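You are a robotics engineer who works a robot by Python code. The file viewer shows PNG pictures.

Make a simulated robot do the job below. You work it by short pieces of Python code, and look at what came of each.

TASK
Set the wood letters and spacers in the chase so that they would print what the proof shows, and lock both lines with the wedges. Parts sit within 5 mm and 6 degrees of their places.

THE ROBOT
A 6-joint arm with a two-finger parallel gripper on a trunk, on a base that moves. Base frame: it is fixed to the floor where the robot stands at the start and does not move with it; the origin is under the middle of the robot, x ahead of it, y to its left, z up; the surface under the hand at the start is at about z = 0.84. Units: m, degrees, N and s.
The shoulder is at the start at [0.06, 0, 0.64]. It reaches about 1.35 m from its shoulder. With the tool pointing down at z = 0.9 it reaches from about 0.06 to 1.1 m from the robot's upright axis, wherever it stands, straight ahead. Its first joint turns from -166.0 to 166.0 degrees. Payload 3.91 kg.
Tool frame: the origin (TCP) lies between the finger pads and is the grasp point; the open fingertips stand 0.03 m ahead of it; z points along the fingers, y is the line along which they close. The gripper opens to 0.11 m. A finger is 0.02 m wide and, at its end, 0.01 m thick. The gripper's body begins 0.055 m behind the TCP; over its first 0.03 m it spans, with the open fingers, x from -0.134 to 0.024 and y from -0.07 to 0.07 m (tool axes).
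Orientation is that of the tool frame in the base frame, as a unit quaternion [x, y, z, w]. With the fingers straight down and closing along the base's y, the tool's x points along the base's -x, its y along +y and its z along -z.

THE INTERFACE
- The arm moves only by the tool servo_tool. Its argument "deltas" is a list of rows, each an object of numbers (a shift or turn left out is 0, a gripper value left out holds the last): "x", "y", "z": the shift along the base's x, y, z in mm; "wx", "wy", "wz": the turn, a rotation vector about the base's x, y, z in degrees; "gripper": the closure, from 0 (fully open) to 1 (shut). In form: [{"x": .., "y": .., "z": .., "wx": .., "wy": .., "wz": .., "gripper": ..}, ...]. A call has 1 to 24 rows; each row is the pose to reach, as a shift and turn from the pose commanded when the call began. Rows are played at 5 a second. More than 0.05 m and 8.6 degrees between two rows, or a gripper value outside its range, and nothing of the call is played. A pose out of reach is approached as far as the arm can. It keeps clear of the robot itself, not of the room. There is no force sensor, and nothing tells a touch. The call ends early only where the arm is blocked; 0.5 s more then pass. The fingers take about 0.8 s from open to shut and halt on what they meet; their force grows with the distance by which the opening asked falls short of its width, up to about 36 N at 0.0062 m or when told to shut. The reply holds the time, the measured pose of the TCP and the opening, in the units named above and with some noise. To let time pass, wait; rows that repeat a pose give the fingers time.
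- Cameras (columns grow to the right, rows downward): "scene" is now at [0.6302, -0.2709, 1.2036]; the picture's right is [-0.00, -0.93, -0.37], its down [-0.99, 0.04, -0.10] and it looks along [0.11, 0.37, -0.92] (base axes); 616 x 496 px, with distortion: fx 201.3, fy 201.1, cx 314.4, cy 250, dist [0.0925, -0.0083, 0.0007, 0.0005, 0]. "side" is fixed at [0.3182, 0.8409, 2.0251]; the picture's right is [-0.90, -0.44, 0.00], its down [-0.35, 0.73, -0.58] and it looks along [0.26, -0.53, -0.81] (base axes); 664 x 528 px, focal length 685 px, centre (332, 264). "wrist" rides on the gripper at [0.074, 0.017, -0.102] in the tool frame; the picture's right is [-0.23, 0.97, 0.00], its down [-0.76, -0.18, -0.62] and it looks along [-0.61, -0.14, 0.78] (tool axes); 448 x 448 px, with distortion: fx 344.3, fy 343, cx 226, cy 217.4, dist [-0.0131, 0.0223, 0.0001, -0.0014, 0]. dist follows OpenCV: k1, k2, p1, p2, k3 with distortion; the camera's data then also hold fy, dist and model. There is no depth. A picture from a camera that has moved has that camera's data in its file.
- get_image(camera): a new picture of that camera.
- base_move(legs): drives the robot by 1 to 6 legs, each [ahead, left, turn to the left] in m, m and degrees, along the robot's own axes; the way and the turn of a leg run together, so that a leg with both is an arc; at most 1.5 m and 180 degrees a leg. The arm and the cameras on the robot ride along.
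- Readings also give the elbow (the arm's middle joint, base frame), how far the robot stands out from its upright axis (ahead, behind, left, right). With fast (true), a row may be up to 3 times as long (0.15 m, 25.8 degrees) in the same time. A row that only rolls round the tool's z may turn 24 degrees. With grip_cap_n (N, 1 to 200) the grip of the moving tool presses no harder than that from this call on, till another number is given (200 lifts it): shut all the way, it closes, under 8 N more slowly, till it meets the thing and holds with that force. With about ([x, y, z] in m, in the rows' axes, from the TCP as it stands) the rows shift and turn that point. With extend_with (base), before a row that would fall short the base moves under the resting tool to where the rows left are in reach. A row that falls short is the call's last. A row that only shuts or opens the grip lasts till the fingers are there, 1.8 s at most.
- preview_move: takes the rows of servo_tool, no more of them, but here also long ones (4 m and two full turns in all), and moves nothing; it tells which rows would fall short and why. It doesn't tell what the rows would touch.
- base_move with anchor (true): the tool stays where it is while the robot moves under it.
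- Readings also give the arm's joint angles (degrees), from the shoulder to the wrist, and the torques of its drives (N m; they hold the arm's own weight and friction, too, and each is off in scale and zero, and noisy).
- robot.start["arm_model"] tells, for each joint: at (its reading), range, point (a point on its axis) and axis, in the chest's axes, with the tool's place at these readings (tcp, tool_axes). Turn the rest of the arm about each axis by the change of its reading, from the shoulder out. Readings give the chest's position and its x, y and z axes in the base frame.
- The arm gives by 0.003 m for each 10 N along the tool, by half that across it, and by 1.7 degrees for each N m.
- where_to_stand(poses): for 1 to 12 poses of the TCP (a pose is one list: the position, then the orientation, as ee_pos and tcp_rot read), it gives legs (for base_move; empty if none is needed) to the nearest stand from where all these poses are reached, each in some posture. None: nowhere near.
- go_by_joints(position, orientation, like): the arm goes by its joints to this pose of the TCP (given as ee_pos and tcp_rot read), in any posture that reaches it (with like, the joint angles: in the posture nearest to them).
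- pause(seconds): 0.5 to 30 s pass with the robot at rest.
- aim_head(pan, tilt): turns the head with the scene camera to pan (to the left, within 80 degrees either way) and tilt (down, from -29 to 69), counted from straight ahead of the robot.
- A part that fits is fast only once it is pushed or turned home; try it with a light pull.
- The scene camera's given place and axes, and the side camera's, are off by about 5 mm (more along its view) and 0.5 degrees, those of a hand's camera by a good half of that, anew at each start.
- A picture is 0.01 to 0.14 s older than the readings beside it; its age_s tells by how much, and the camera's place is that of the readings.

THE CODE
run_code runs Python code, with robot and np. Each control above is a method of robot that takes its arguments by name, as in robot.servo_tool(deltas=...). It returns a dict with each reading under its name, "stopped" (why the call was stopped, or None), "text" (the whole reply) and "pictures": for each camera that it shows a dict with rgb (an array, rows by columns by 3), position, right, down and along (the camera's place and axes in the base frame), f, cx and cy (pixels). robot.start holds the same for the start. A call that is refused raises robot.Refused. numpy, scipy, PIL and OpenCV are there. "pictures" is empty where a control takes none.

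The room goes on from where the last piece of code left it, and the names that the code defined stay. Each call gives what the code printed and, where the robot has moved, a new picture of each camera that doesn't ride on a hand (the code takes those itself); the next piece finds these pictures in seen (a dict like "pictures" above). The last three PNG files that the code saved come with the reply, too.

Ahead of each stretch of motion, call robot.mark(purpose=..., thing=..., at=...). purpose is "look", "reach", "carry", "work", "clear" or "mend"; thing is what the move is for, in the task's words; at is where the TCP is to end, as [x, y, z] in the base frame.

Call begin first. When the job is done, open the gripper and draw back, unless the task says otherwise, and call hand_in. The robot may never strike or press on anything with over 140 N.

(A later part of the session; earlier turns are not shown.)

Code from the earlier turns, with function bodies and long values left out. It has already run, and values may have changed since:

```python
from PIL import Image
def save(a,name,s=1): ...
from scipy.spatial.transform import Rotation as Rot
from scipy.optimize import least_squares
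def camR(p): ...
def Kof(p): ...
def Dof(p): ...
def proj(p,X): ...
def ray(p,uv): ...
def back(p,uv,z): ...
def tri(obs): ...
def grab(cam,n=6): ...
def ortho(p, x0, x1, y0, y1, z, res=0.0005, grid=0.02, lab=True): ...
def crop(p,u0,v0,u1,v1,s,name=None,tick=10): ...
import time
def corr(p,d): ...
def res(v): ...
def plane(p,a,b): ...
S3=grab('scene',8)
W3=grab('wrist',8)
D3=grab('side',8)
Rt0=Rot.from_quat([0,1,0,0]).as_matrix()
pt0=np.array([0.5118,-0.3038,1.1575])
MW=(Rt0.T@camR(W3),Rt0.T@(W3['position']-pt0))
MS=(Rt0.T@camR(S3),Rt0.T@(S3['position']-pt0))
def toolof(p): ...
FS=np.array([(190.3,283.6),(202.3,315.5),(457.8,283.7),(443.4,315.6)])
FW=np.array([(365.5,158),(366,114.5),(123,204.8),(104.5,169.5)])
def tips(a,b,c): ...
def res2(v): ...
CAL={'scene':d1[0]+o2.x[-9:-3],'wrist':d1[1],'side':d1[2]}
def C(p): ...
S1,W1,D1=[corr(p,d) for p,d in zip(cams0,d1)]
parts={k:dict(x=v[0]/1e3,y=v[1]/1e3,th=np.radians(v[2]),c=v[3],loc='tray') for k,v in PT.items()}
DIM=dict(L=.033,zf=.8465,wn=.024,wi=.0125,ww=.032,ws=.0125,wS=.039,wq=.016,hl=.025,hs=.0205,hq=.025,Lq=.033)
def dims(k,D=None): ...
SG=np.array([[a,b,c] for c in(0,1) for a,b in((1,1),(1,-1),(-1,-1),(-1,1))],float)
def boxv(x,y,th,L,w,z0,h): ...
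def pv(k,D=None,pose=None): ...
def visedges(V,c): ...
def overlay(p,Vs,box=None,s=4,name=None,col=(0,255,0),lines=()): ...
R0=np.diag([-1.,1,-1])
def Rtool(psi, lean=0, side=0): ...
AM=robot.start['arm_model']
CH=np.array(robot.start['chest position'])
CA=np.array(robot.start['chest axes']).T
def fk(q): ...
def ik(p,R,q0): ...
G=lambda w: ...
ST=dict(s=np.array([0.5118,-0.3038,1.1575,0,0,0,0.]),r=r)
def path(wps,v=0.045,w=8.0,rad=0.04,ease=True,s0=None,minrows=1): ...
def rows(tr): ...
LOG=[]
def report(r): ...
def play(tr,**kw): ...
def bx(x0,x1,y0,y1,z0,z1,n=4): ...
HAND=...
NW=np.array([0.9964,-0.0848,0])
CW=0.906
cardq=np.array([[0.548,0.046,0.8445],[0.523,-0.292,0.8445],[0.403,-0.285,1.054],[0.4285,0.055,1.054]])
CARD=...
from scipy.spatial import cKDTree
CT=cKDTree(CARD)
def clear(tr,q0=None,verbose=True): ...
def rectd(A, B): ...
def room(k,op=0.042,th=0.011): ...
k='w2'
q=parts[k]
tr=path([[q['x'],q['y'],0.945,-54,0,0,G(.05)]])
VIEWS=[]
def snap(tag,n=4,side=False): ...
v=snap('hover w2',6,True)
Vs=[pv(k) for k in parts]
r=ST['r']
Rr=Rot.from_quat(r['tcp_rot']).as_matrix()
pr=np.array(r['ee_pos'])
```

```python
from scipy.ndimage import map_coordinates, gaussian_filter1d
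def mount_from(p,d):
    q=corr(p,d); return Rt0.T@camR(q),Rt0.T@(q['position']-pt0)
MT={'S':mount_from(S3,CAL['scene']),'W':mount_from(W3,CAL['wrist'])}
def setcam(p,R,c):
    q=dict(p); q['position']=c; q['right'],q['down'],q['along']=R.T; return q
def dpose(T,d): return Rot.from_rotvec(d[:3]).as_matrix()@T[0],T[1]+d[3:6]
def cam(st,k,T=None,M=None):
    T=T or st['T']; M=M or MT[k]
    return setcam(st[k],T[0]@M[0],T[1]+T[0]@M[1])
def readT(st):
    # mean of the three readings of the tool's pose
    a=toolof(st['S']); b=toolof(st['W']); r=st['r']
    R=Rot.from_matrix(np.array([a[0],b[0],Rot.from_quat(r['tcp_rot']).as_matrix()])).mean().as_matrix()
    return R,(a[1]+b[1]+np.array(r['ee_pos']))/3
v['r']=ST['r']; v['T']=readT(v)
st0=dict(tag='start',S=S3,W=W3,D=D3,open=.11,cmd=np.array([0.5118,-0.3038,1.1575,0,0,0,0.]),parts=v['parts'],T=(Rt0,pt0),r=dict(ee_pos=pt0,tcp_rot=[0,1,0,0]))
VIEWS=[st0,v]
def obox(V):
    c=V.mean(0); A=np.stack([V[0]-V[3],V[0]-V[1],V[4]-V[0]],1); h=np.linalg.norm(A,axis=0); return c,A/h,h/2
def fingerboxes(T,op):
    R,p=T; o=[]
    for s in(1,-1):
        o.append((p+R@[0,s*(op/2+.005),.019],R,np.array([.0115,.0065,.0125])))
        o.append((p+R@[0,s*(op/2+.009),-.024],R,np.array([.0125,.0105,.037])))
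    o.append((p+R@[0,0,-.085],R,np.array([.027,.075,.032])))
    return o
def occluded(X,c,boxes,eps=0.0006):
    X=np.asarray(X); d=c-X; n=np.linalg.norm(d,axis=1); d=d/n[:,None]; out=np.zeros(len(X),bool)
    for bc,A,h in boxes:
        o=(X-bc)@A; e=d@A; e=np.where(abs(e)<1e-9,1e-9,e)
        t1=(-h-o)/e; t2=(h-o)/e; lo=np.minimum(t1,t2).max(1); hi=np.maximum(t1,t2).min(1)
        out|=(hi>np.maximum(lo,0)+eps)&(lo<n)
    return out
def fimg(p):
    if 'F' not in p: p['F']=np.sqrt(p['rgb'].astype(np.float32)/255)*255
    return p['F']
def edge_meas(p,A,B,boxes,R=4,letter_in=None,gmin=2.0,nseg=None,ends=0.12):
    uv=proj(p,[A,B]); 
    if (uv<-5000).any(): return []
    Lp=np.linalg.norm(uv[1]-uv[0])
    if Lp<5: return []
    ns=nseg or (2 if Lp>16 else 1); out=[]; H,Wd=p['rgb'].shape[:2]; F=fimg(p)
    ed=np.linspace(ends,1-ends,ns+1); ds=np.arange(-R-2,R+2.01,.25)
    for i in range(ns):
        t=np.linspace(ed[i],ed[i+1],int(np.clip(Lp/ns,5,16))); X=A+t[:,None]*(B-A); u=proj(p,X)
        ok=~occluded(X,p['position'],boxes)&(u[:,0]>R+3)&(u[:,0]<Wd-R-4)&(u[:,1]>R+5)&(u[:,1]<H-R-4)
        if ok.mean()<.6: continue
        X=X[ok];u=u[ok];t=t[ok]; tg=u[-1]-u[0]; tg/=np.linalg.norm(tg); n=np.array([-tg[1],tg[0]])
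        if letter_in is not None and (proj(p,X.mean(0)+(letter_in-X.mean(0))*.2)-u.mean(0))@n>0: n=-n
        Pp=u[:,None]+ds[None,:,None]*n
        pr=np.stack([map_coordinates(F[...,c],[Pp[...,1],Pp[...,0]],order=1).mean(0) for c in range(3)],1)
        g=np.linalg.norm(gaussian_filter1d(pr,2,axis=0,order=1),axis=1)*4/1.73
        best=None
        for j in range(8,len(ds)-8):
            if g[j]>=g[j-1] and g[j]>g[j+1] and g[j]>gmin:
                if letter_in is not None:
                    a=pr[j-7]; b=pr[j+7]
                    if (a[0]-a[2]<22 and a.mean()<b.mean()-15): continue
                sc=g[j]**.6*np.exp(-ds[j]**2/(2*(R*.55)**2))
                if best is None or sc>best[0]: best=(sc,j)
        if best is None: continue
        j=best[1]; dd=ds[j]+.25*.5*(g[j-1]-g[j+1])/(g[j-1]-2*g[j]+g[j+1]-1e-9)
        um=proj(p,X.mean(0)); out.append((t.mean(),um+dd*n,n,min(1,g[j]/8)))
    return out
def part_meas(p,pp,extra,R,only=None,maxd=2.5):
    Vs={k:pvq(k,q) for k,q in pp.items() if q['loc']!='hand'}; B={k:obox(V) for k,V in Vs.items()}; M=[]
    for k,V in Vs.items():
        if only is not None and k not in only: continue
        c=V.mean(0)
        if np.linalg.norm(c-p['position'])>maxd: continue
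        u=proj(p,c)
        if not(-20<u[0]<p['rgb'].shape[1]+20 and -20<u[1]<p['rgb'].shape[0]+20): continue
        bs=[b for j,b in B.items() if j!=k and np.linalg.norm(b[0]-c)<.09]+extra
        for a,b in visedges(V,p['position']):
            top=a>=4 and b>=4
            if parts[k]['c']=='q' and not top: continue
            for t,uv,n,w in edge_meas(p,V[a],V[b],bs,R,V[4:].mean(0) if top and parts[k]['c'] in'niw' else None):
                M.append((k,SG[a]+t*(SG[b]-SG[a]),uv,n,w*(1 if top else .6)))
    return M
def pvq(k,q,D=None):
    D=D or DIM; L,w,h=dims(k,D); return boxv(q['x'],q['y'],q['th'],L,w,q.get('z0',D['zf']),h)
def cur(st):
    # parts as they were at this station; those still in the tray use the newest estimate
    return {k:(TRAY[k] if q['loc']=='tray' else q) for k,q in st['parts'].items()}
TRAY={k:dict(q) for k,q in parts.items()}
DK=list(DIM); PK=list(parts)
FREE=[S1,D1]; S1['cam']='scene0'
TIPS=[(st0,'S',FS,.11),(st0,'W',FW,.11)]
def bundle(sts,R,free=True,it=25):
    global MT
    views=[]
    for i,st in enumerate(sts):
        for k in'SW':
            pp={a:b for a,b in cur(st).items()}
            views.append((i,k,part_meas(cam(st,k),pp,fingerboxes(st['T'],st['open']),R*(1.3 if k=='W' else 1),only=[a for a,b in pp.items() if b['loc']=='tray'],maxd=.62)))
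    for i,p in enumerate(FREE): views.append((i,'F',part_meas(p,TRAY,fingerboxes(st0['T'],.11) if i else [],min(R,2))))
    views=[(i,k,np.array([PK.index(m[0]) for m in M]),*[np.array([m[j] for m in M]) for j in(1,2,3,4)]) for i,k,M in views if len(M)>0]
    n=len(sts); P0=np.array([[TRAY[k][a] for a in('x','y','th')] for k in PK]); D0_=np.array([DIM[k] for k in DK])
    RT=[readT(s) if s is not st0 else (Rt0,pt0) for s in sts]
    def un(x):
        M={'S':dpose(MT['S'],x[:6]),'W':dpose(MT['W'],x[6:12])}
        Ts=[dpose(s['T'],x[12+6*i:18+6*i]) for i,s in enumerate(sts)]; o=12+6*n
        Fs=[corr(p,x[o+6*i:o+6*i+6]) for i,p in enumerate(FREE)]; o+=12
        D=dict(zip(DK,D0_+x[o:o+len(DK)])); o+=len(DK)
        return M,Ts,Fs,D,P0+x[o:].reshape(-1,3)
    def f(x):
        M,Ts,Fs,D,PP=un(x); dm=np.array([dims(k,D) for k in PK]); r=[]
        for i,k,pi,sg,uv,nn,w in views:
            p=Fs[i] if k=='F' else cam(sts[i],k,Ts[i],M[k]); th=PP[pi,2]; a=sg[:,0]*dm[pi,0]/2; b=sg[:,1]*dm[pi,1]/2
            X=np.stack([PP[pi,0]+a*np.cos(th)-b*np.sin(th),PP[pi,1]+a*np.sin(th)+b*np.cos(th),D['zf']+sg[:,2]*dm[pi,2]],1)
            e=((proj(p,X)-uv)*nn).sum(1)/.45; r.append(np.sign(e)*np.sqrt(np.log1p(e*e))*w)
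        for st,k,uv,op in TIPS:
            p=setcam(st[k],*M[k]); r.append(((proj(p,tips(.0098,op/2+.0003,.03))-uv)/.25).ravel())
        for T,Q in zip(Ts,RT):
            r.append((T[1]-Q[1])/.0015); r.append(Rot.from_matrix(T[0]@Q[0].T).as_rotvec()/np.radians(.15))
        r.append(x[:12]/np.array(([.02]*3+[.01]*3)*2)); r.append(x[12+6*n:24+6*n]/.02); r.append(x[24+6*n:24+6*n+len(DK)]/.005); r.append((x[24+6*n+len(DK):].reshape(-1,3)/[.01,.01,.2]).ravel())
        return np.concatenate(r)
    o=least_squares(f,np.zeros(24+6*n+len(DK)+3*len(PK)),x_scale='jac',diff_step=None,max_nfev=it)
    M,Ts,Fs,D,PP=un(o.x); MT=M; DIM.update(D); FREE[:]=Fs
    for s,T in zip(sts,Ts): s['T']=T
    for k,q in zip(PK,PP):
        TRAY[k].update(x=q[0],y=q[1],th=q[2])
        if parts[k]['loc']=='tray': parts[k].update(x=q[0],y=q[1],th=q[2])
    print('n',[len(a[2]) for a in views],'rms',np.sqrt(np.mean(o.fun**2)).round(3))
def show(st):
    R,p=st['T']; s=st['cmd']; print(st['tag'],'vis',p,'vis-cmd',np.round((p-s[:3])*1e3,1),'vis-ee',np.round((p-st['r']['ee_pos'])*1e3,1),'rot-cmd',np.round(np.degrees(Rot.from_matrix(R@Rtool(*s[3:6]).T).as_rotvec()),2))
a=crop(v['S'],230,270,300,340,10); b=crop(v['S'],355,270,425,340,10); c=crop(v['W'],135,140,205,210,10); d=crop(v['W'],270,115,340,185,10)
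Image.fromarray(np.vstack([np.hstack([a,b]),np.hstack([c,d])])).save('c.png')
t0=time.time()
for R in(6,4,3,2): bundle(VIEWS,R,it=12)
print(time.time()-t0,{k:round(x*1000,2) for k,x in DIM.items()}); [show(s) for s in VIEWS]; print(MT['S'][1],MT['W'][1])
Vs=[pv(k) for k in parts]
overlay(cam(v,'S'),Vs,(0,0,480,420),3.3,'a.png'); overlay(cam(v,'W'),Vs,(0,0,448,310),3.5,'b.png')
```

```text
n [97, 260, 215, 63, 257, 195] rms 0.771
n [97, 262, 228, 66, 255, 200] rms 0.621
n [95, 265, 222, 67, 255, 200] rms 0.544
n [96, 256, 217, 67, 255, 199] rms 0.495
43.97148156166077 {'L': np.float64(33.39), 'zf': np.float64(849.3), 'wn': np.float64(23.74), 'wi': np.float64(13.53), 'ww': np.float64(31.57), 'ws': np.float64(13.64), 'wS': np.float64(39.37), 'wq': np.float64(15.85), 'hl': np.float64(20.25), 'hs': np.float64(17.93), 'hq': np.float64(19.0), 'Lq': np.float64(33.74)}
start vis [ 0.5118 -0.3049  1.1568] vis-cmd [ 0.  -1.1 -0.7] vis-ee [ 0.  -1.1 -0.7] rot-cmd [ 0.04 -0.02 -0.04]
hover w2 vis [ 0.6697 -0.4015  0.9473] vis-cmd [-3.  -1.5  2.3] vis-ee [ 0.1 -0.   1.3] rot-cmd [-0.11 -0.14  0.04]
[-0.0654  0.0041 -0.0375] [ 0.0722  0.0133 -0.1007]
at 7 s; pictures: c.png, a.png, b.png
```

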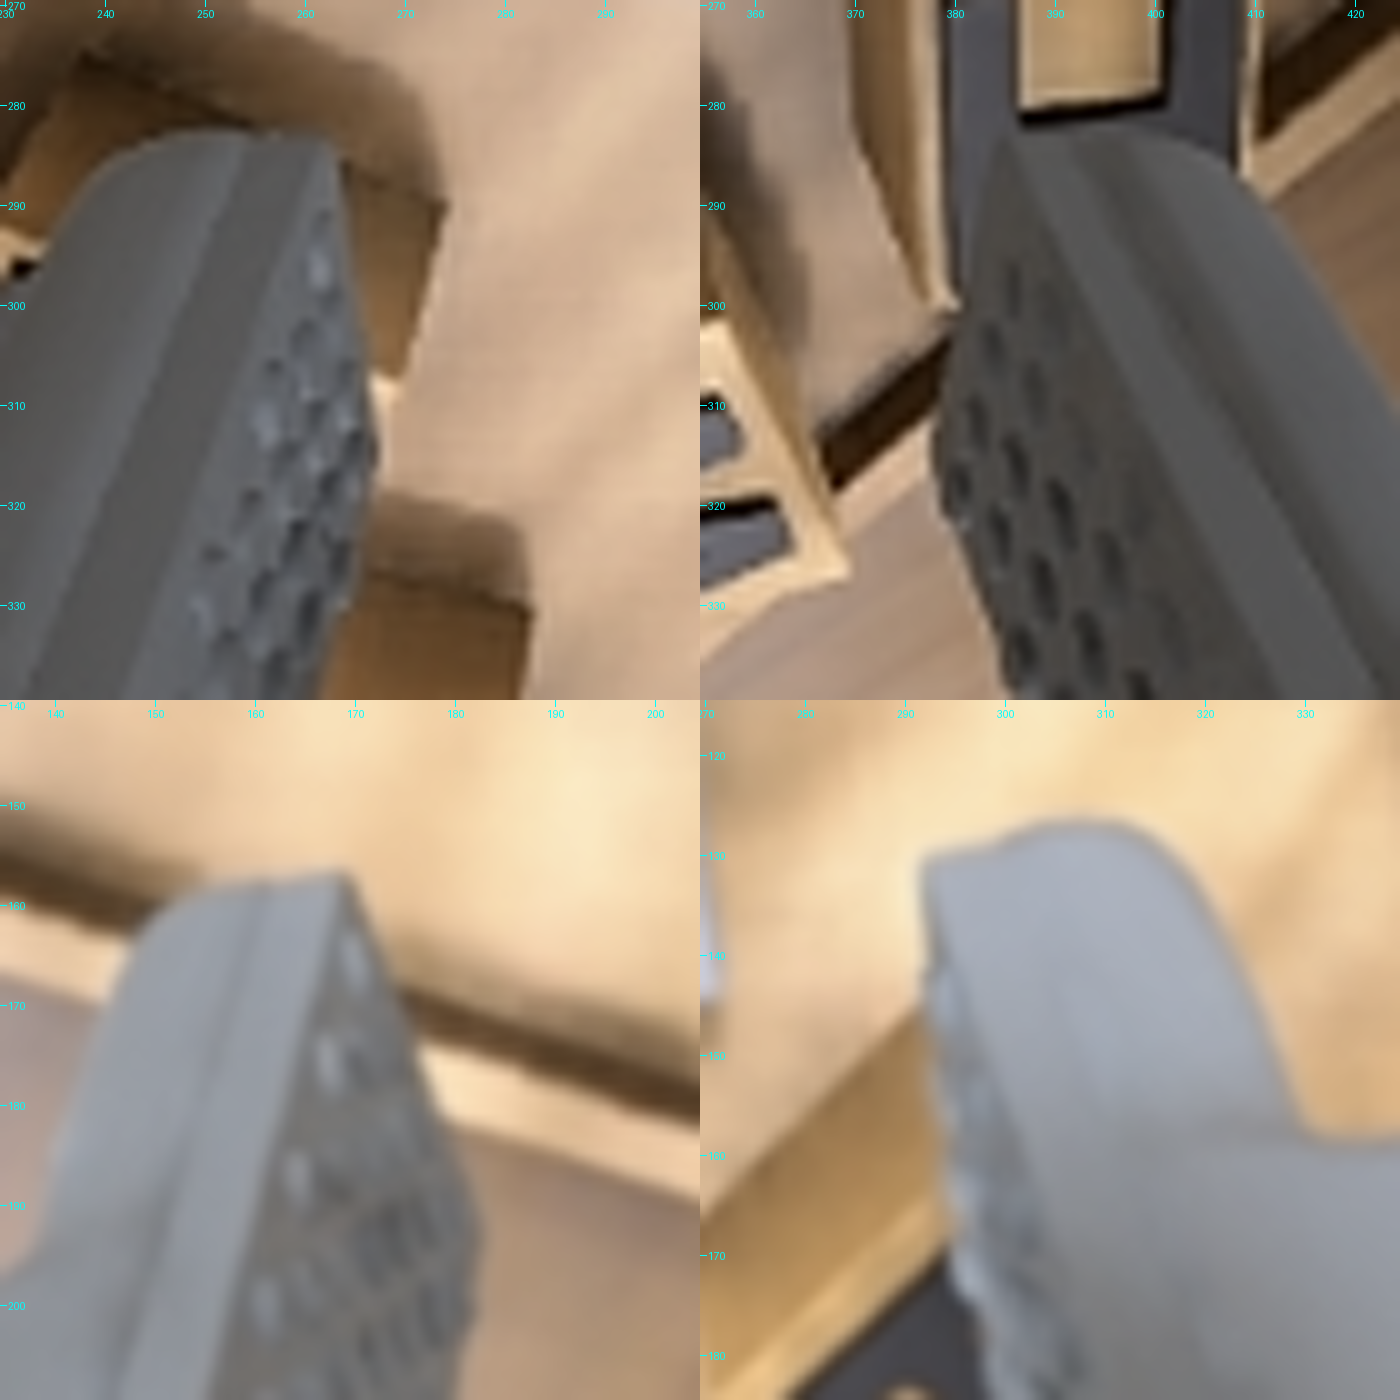

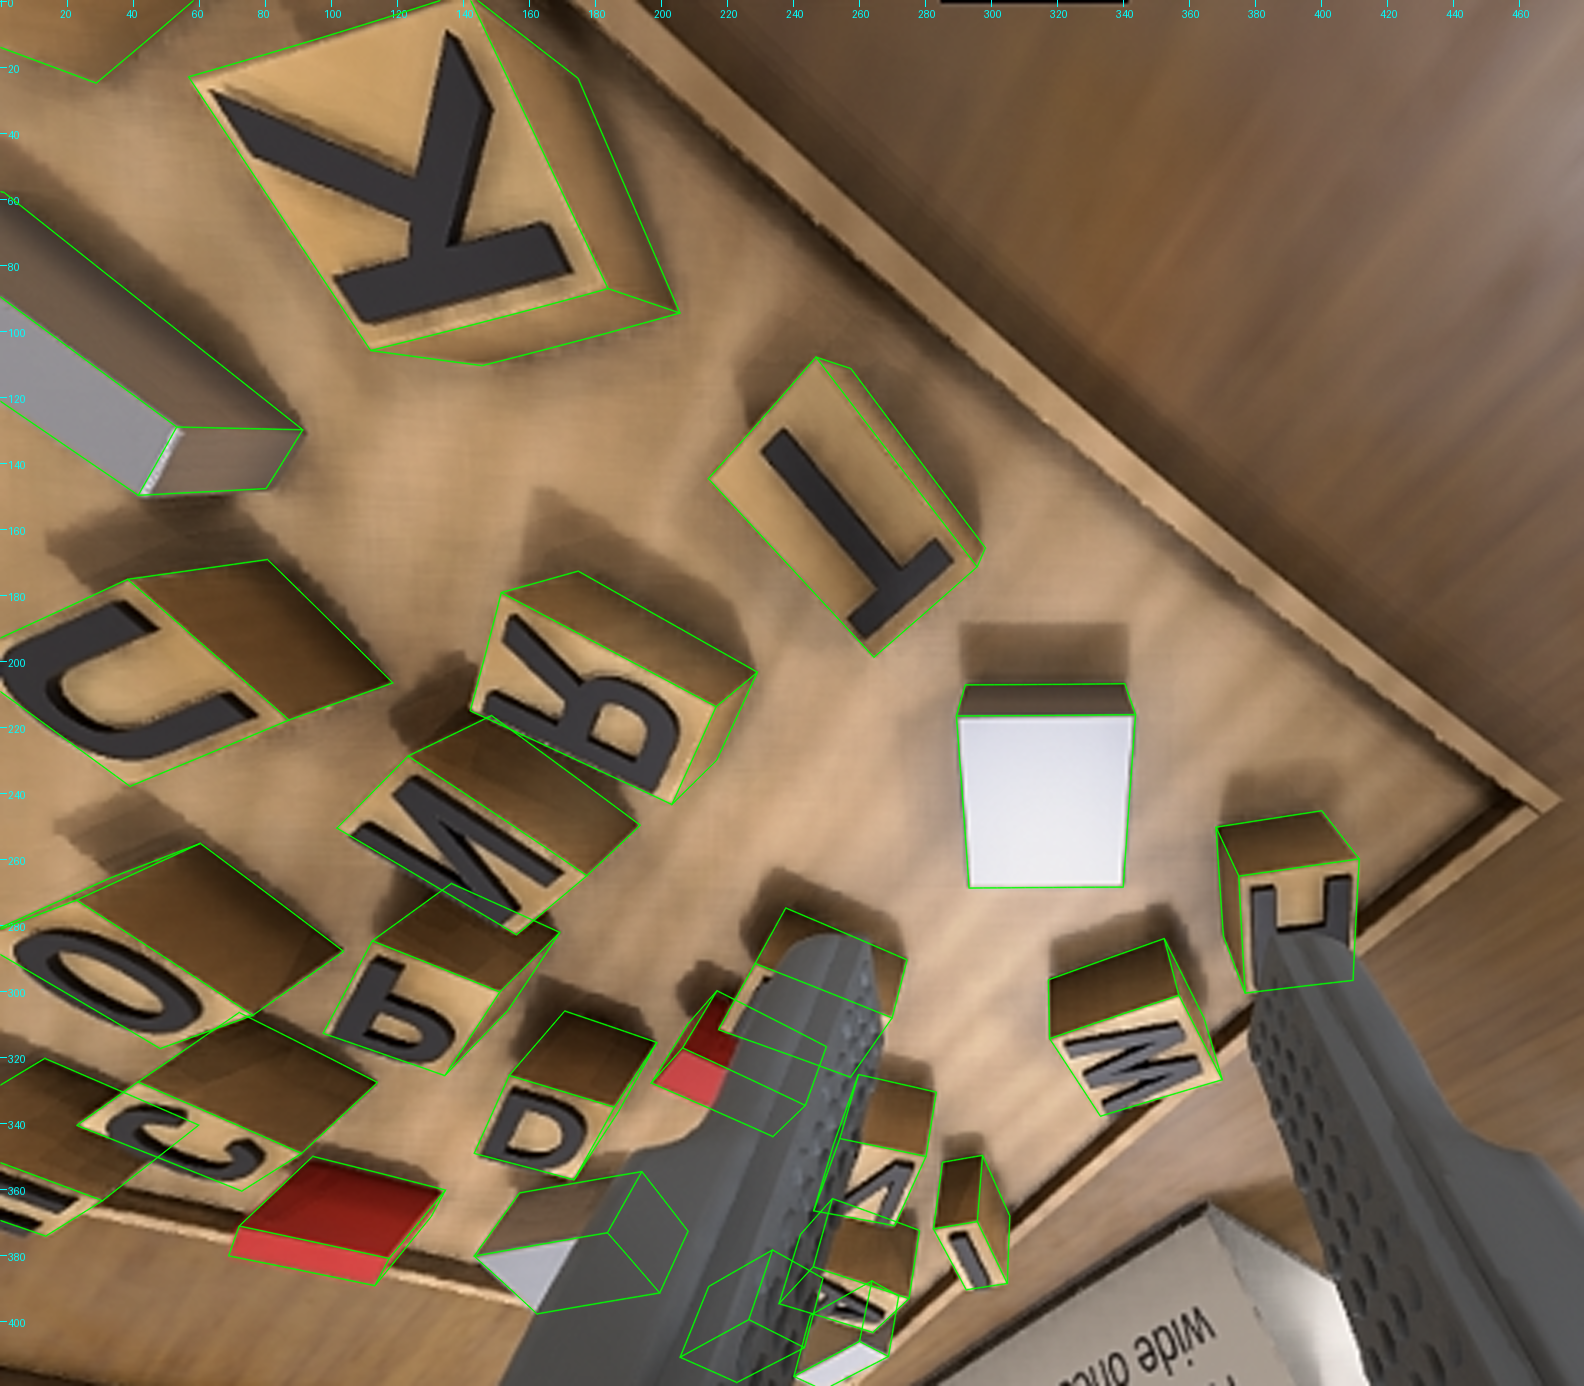

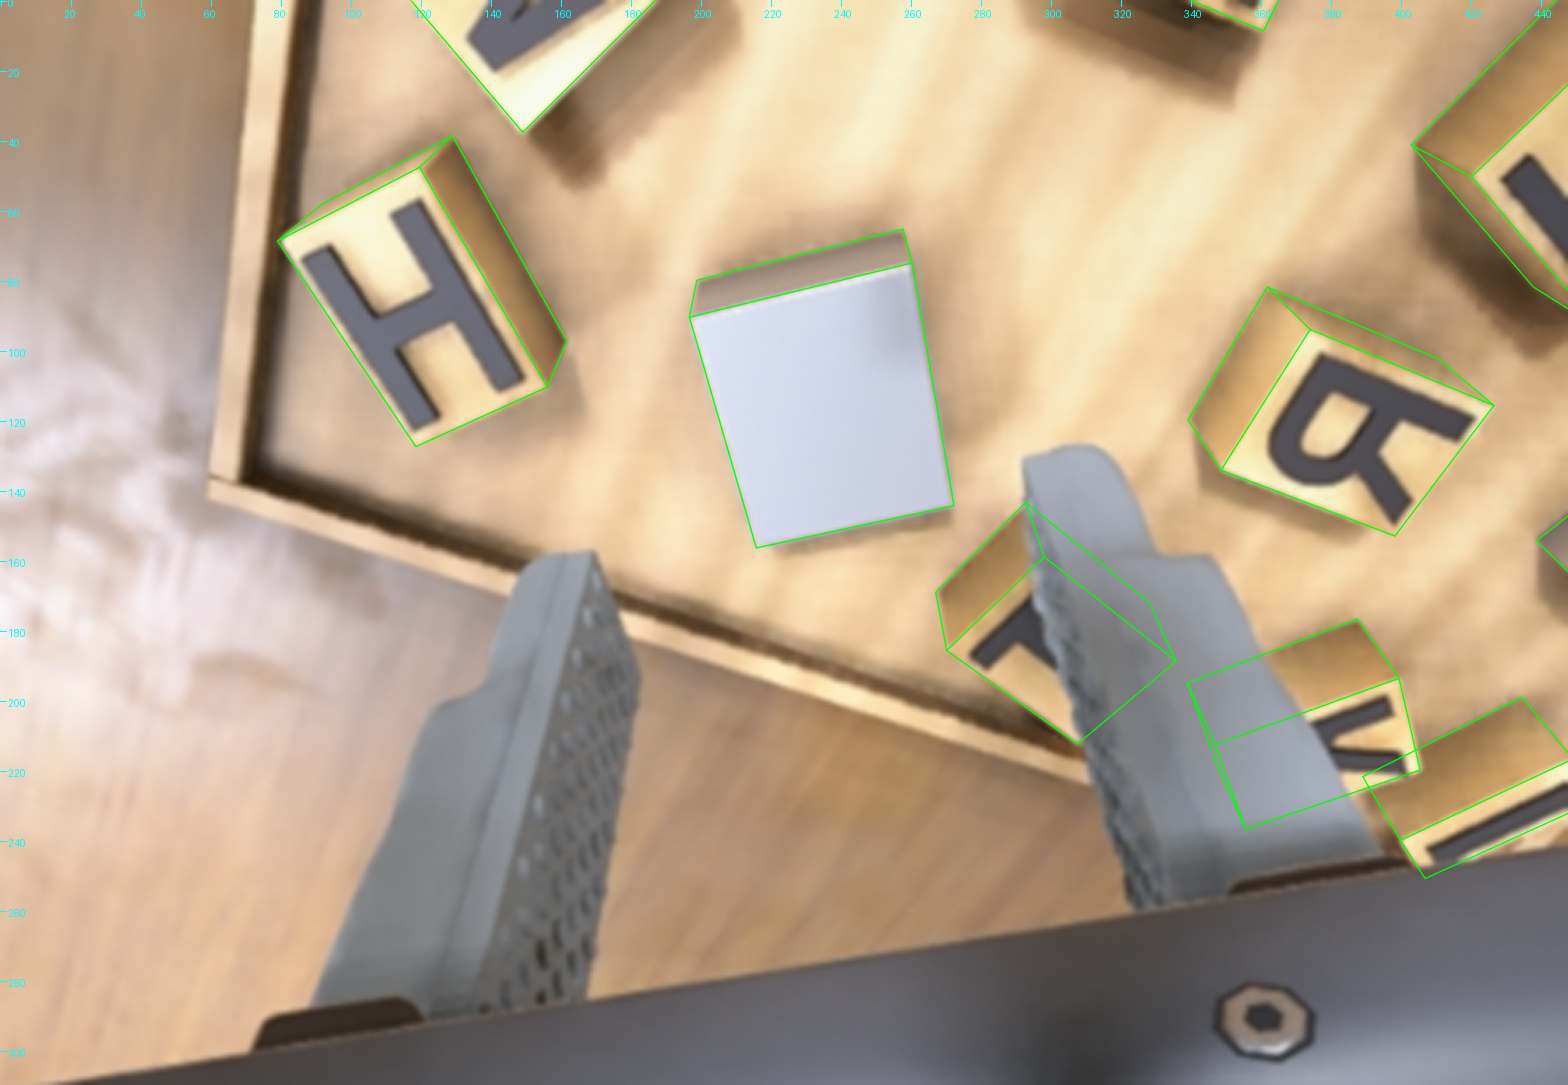

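```python
for k in'SW': print(k,proj(setcam(v[k],*MT[k]),tips(.0098,.0254+.0003,.03)).round(1).tolist())
# chase frame: origin at the middle of the right inner end, a along up, b to the left
CHS=dict(x=.5425,y=.2135,th=np.radians(-5.7),zp=.8475,hr=.009,cw=.0355,cl=.245,pitch=.056,rw=.010,ew=.010,t0=.0565,t1=.080,tb0=.087,tb1=.157,ht=.018,pa0=-.066,pa1=.083,pb0=-.026,pb1=.271)
def cxyz(a,b,z,c=None):
    c=c or CHS; a,b,z=np.broadcast_arrays(a,b,z); ct,s=np.cos(c['th']),np.sin(c['th'])
    return np.stack([c['x']+a*ct-b*s,c['y']+a*s+b*ct,c['zp']+z],-1)
def cinv(X,c=None):
    c=c or CHS; X=np.asarray(X); d=X-[c['x'],c['y'],c['zp']]; ct,s=np.cos(c['th']),np.sin(c['th'])
    return np.stack([d[...,0]*ct+d[...,1]*s,-d[...,0]*s+d[...,1]*ct,d[...,2]],-1)
def cbox(a0,a1,b0,b1,z0,z1,c=None): return cxyz(a0+(SG[:,0]+1)/2*(a1-a0),b0+(SG[:,1]+1)/2*(b1-b0),z0+SG[:,2]*(z1-z0),c)
def chase_boxes(c=None):
    c=c or CHS; o=c['pitch']/2+c['cw']/2; i=c['pitch']/2-c['cw']/2; h=c['hr']; r=c['rw']; e=c['ew']; l=c['cl']
    return [cbox(o,o+r,0,l,0,h,c),cbox(-o-r,-o,0,l,0,h,c),cbox(-i,i,0,l,0,h,c),cbox(-o-r,o+r,-e,0,0,h,c),cbox(-o-r,o+r,l,l+e,0,h,c),cbox(c['t0'],c['t1'],c['tb0'],c['tb1'],0,c['ht'],c)]
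def chase_edges(c=None):
    c=c or CHS; o=c['pitch']/2+c['cw']/2; i=c['pitch']/2-c['cw']/2; h=c['hr']; r=c['rw']; e=c['ew']; l=c['cl']; E=[]
    def rect(a0,a1,b0,b1,z,sgn,tag):
        q=[(a0,b0),(a1,b0),(a1,b1),(a0,b1)]; nn=[(0,-1),(1,0),(0,1),(-1,0)]
        for j in range(4): E.append((cxyz(*q[j],z,c),cxyz(*q[(j+1)%4],z,c),sgn*(cxyz(*nn[j],0,c)-cxyz(0,0,0,c)),tag))
    for z in(h,0):
        rect(i,o,0,l,z,-1,'in'); rect(-o,-i,0,l,z,-1,'in'); rect(-o-r,o+r,-e,l+e,z,1,'out')
    rect(c['t0'],c['t1'],c['tb0'],c['tb1'],c['ht'],1,'top'); rect(c['t0'],c['t1'],c['tb0'],c['tb1'],0,1,'topb')
    rect(c['pa0'],c['pa1'],c['pb0'],c['pb1'],0,1,'plate')
    return E
def chlines(p): return [(A,B) for A,B,n,t in chase_edges() if A[2]>CHS['zp']+.001 or t=='plate' or n@(p['position']-A)>0]
a=overlay(FREE[0],[],(95,255,215,350),9,lines=chlines(FREE[0])); Image.fromarray(a).save('a.png')
overlay(FREE[1],[],(240,305,415,485),8,'b.png',lines=chlines(FREE[1]))
```

```text
S [[262.8, 282.1], [267.9, 314.7], [384.0, 282.1], [377.1, 314.8]]
W [[295.8, 171.3], [290.7, 130.3], [183.2, 193.1], [169.3, 155.9]]
at 7 s; pictures: a.png, b.png
```

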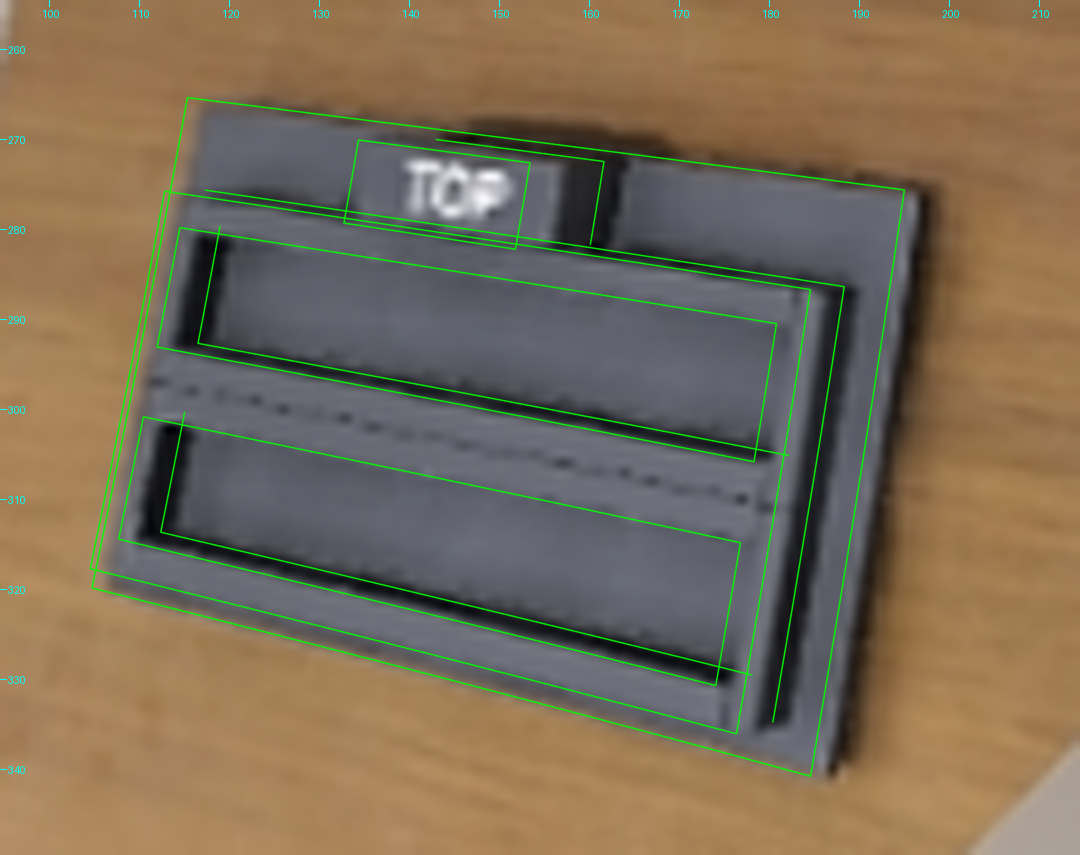

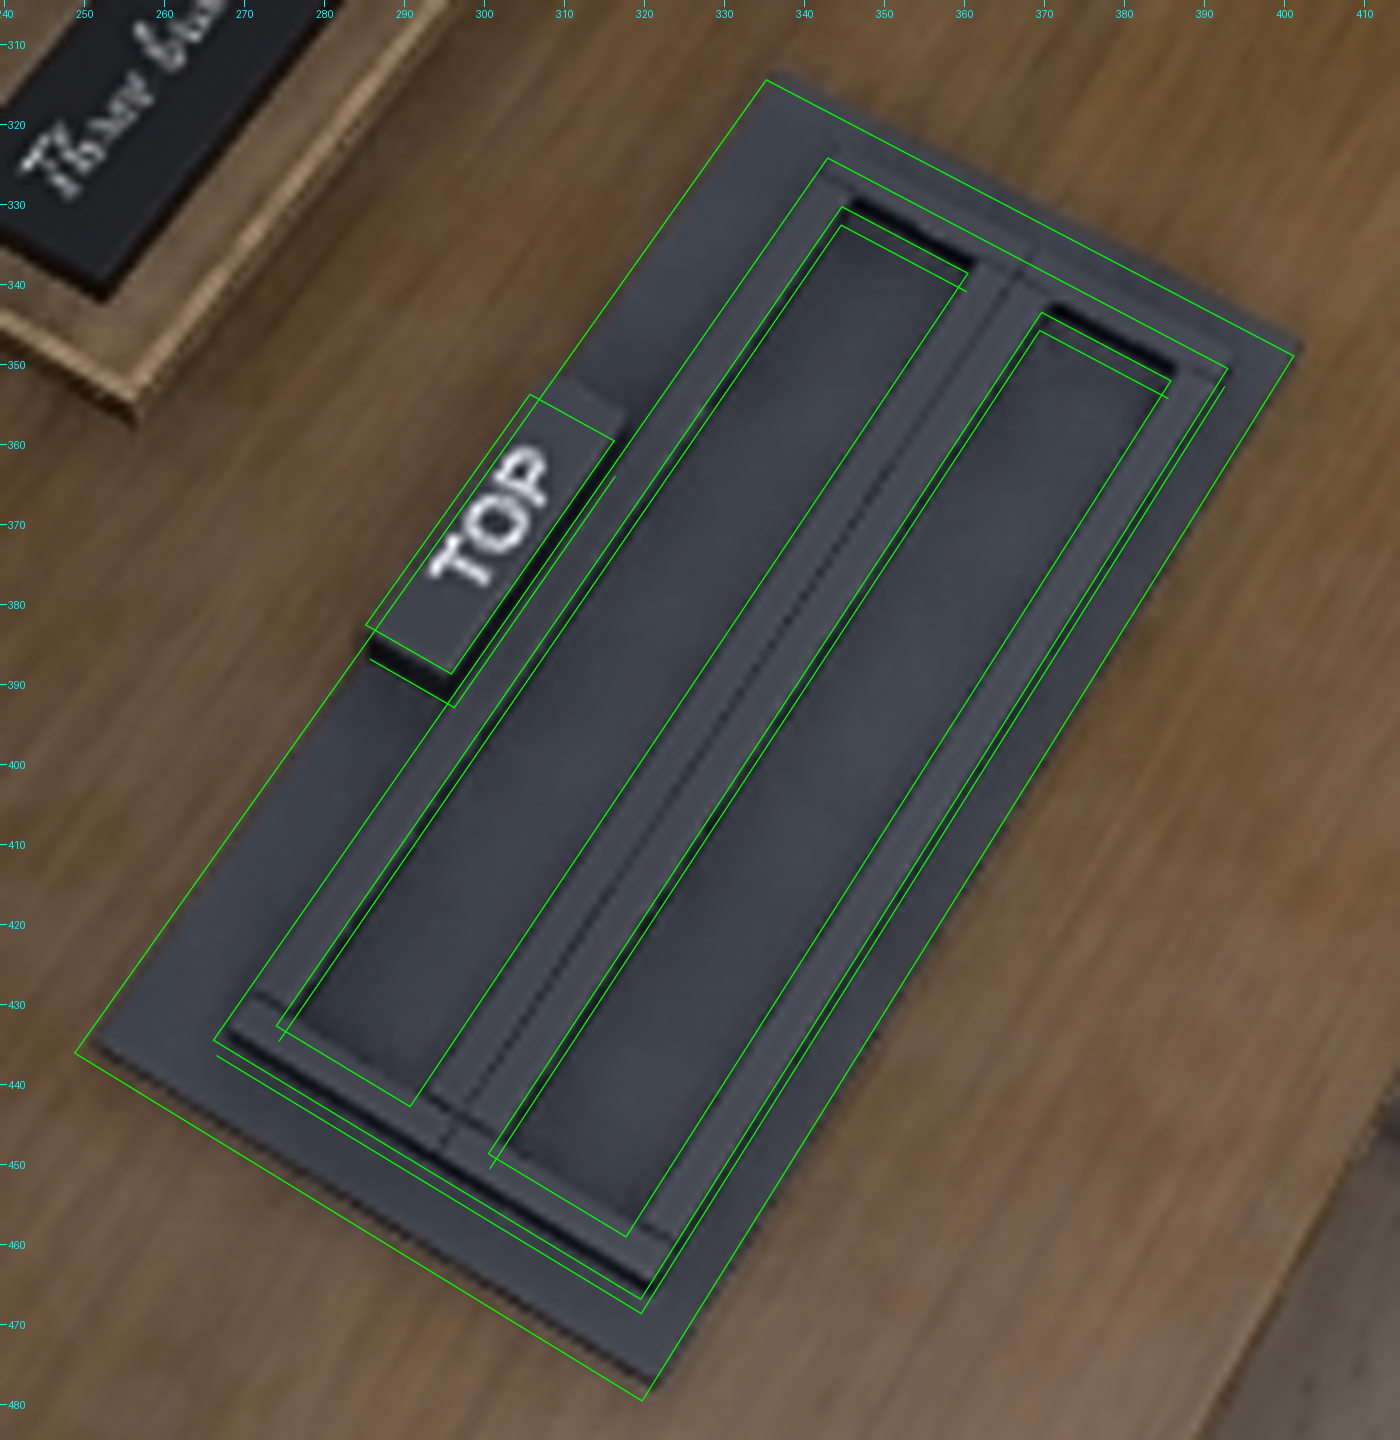

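```python
CHS.update(x=.5405,y=.2105,hr=.008,ht=.015,tb0=.082,tb1=.162)
TIPS.append((v,'S',np.array([(262.5,283.0),(267.3,315),(385.0,283.0),(377.5,315.5)]),.0508))
TIPS.append((v,'W',np.array([(295.8,171.3),(291.3,130),(183,192.5),(169,156.5)]),.0508))
def snap(tag,n=4,side=False):
    st=dict(tag=tag,S=grab('scene',n),W=grab('wrist',n),open=ST['r']['opening'],cmd=ST['s'].copy(),parts={k:dict(v) for k,v in parts.items()},r={k:x for k,x in ST['r'].items() if k!='pictures'})
    if side: st['D']=grab('side',n)
    st['T']=readT(st); VIEWS.append(st); return st
def local_box(k): 
    L,w,h=dims(k); return boxv(0,0,0,L,w,0,h)
def inhand(st,k,H0,Rs=(4,2.5,2),name=None):
    # H: pose of the part (origin at the middle of its foot) in the tool frame
    B=local_box(k); H=H0; I=(np.eye(3),np.zeros(3)); ps={c:cam(st,c,I) for c in'SW'}
    fb=fingerboxes(I,st['open']+.003)
    for R in Rs:
        V=B@H[0].T+H[1]; M=[]
        for c,p in ps.items():
            for a,b in visedges(V,p['position']):
                top=a>=4 and b>=4
                if parts[k]['c']=='q' and not top: continue
                for t,uv,n,w in edge_meas(p,V[a],V[b],fb,R,V[4:].mean(0) if top and parts[k]['c'] in'niw' else None,nseg=3):
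                    M.append((c,B[a]+t*(B[b]-B[a]),uv,n,w))
        def f(x):
            h=(Rot.from_rotvec(x[:3]).as_matrix()@H0[0],H0[1]+x[3:])
            e=np.array([(proj(ps[c],h[0]@X+h[1])-uv)@n for c,X,uv,n,w in M])/.5
            return np.r_[np.sign(e)*np.sqrt(np.log1p(e*e))*np.array([m[4] for m in M]),x/[.02,.05,.02,.003,.001,.003]]
        x0=np.r_[Rot.from_matrix(H[0]@H0[0].T).as_rotvec(),H[1]-H0[1]]
        o=least_squares(f,x0,x_scale=[.01]*3+[.001]*3); H=(Rot.from_rotvec(o.x[:3]).as_matrix()@H0[0],H0[1]+o.x[3:])
    print('in hand',k,'n',len(M),'rms',np.sqrt(np.mean(o.fun**2)).round(2),'foot mm',np.round(H[1]*1e3,2),'turn deg',np.round(np.degrees(o.x[:3]),2))
    if name:
        V=B@H[0].T+H[1]
        Image.fromarray(np.hstack([overlay(ps['S'],[V],(245,215,405,365),5),overlay(ps['W'],[V],(150,70,310,220),5)])).save(name)
    return H
def expectH(k,T):
    q=parts[k]; Rp=Rot.from_euler('z',q['th']).as_matrix()
    return T[0].T@Rp,T[0].T@(np.array([q['x'],q['y'],q.get('z0',DIM['zf'])])-T[1])
OFF=v['T'][1]-v['cmd'][:3]
k='w2'; q=parts[k]; psi=np.degrees(q['th'])-90
tgt=np.array([q['x'],q['y'],DIM['zf']+.0105+.03]); print(tgt,psi,room(k,.046))
c=tgt-OFF
tr=path([[c[0],c[1],c[2]+.025,psi,0,0,G(.046)],[*c,psi,0,0,G(.046)]],v=.025,rad=.015)
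robot.mark(purpose='reach',thing='wide spacer',at=tgt.tolist())
play(np.r_[tr,[[*c,psi,0,0,G(.046)],[*c,psi,0,0,G(.029)]]])
v=snap('grip w2'); 
H=inhand(v,k,expectH(k,(Rtool(psi),tgt)),name='a.png')
```

```text
[ 0.672  -0.4008  0.8898] -53.52249814357909 [(np.float64(21.3), 'T2'), (np.float64(6.3), 'H1')]
t 8.3 pos [0.6721, -0.3993, 0.889] err mm [-2.9 -0.   1.5] rot err [0.26 0.26 0.03] open 0.0332 stopped None q [33.2, 14.0, 0.0, 92.0, 0.1, 74.0, 20.3] tq [0.25, -40.06, -0.95, -20.49, -0.02, 0.06, -0.21]
in hand w2 n 36 rms 0.46 foot mm [-1.4   0.14 40.03] turn deg [ 0.21 -0.44  0.08]
at 8 s; pictures: scene, side, a.png
```

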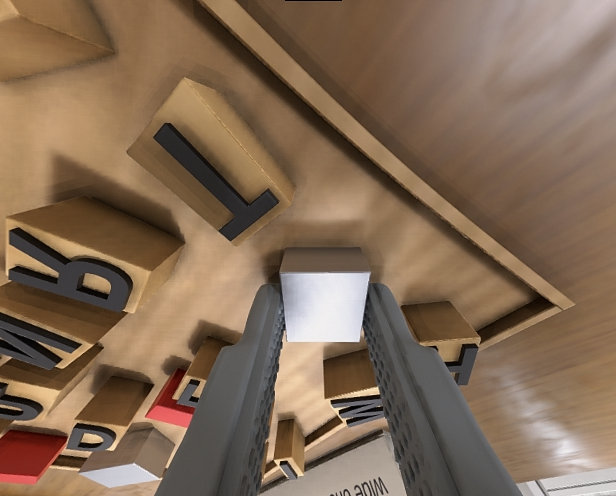

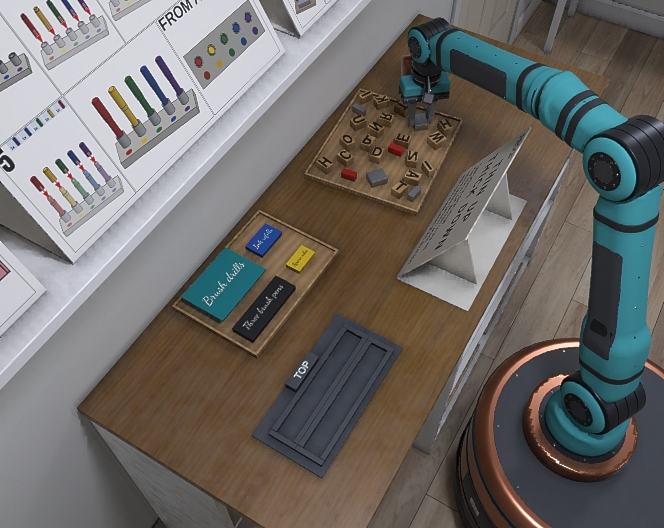

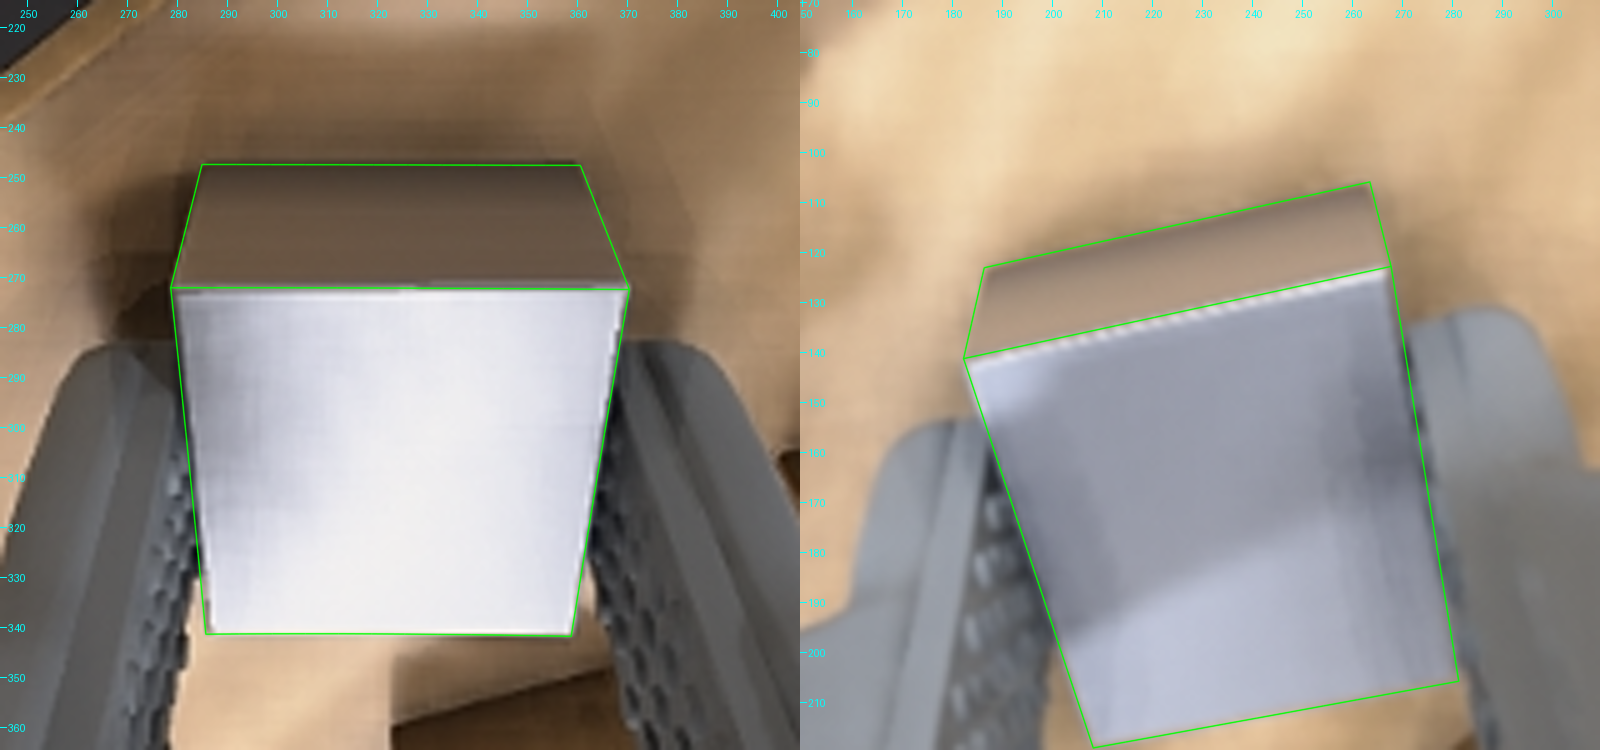

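```python
parts['w2']['loc']='hand'; v['parts']['w2']['loc']='hand'; HELD=H
for R in(4,2): bundle(VIEWS,R,it=10)
print({k:round(float(x)*1000,2) for k,x in DIM.items()}); [show(s) for s in VIEWS]; print(MT['S'][1],MT['W'][1])
OFF=v['T'][1]-v['cmd'][:3]
s=ST['s']; g=s[6]
tgt=cxyz(CHS['pitch']/2,.026,.04+.030); print(tgt)
tr=path([[s[0],s[1],.955,s[3],0,0,g],[.675,-.03,.955,-75,0,0,g],[tgt[0]+.002,tgt[1]-.01,.955,-95.7,0,0,g],[*(tgt-OFF),-95.7,0,0,g]],rad=[.04,.12,.03])
o,qs=clear(tr)
```

```text
n [95, 268, 227, 66, 99, 31, 254, 199] rms 0.659
n [96, 256, 221, 67, 99, 35, 258, 199] rms 0.553
{'L': 33.34, 'zf': 849.07, 'wn': 23.73, 'wi': 13.59, 'ww': 31.61, 'ws': 13.61, 'wS': 39.39, 'wq': 15.86, 'hl': 20.32, 'hs': 18.1, 'hq': 19.12, 'Lq': 33.6}
start vis [ 0.5123 -0.3052  1.1563] vis-cmd [ 0.5 -1.4 -1.2] vis-ee [ 0.5 -1.4 -1.2] rot-cmd [ 0.03  0.01 -0.03]
hover w2 vis [ 0.6701 -0.4016  0.9472] vis-cmd [-2.6 -1.6  2.2] vis-ee [ 0.5 -0.1  1.2] rot-cmd [-0.07 -0.11  0.04]
grip w2 vis [ 0.6721 -0.3995  0.8893] vis-cmd [-2.9 -0.3  1.8] vis-ee [-0.  -0.2  0.3] rot-cmd [0.1  0.08 0.05]
[-0.0653  0.0041 -0.0374] [ 0.0723  0.0133 -0.1006]
[0.5709 0.2336 0.9175]
18 rows {'wall body': 0.127, 'card hand': 0.079, 'low': 0.061, 'wall head': 0.088, 'wall cam': 0.197, 'wall neck': 0.143, 'card fing': 0.073, 'card arm': 0.08, 'wall wrist': 0.14} j7 20.0 120.0 j5 0.0 0.0 j6 73.0 80.0
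at 8 s; pictures: none, as the robot has not moved
```

```python
robot.mark(purpose='carry',thing='wide spacer',at=cxyz(CHS['pitch']/2,.02,.04).tolist())
play(tr)
v=snap('hover chase w2',6,True)
H=inhand(v,'w2',HELD)
for c,n,s,b in(('S','a.png',2.5,None),('W','b.png',3.5,(0,0,448,310))):
    p=cam(v,c); overlay(p,[],b,s,n,lines=chlines(p))
```

```text
t 13.2 pos [0.5713, 0.2331, 0.9161] err mm [-2.6 -0.8  0.4] rot err [-0.16  0.01 -0.05] open 0.0331 stopped None q [-24.6, -2.4, 0.0, 108.9, -0.1, 73.4, 120.5] tq [1.11, -23.16, 0.15, -19.8, -0.27, 0.02, -0.02]
in hand w2 n 36 rms 0.44 foot mm [-1.43  0.18 40.38] turn deg [-0.12  0.65  0.1 ]
at 13 s; pictures: scene, side, a.png, b.png
```

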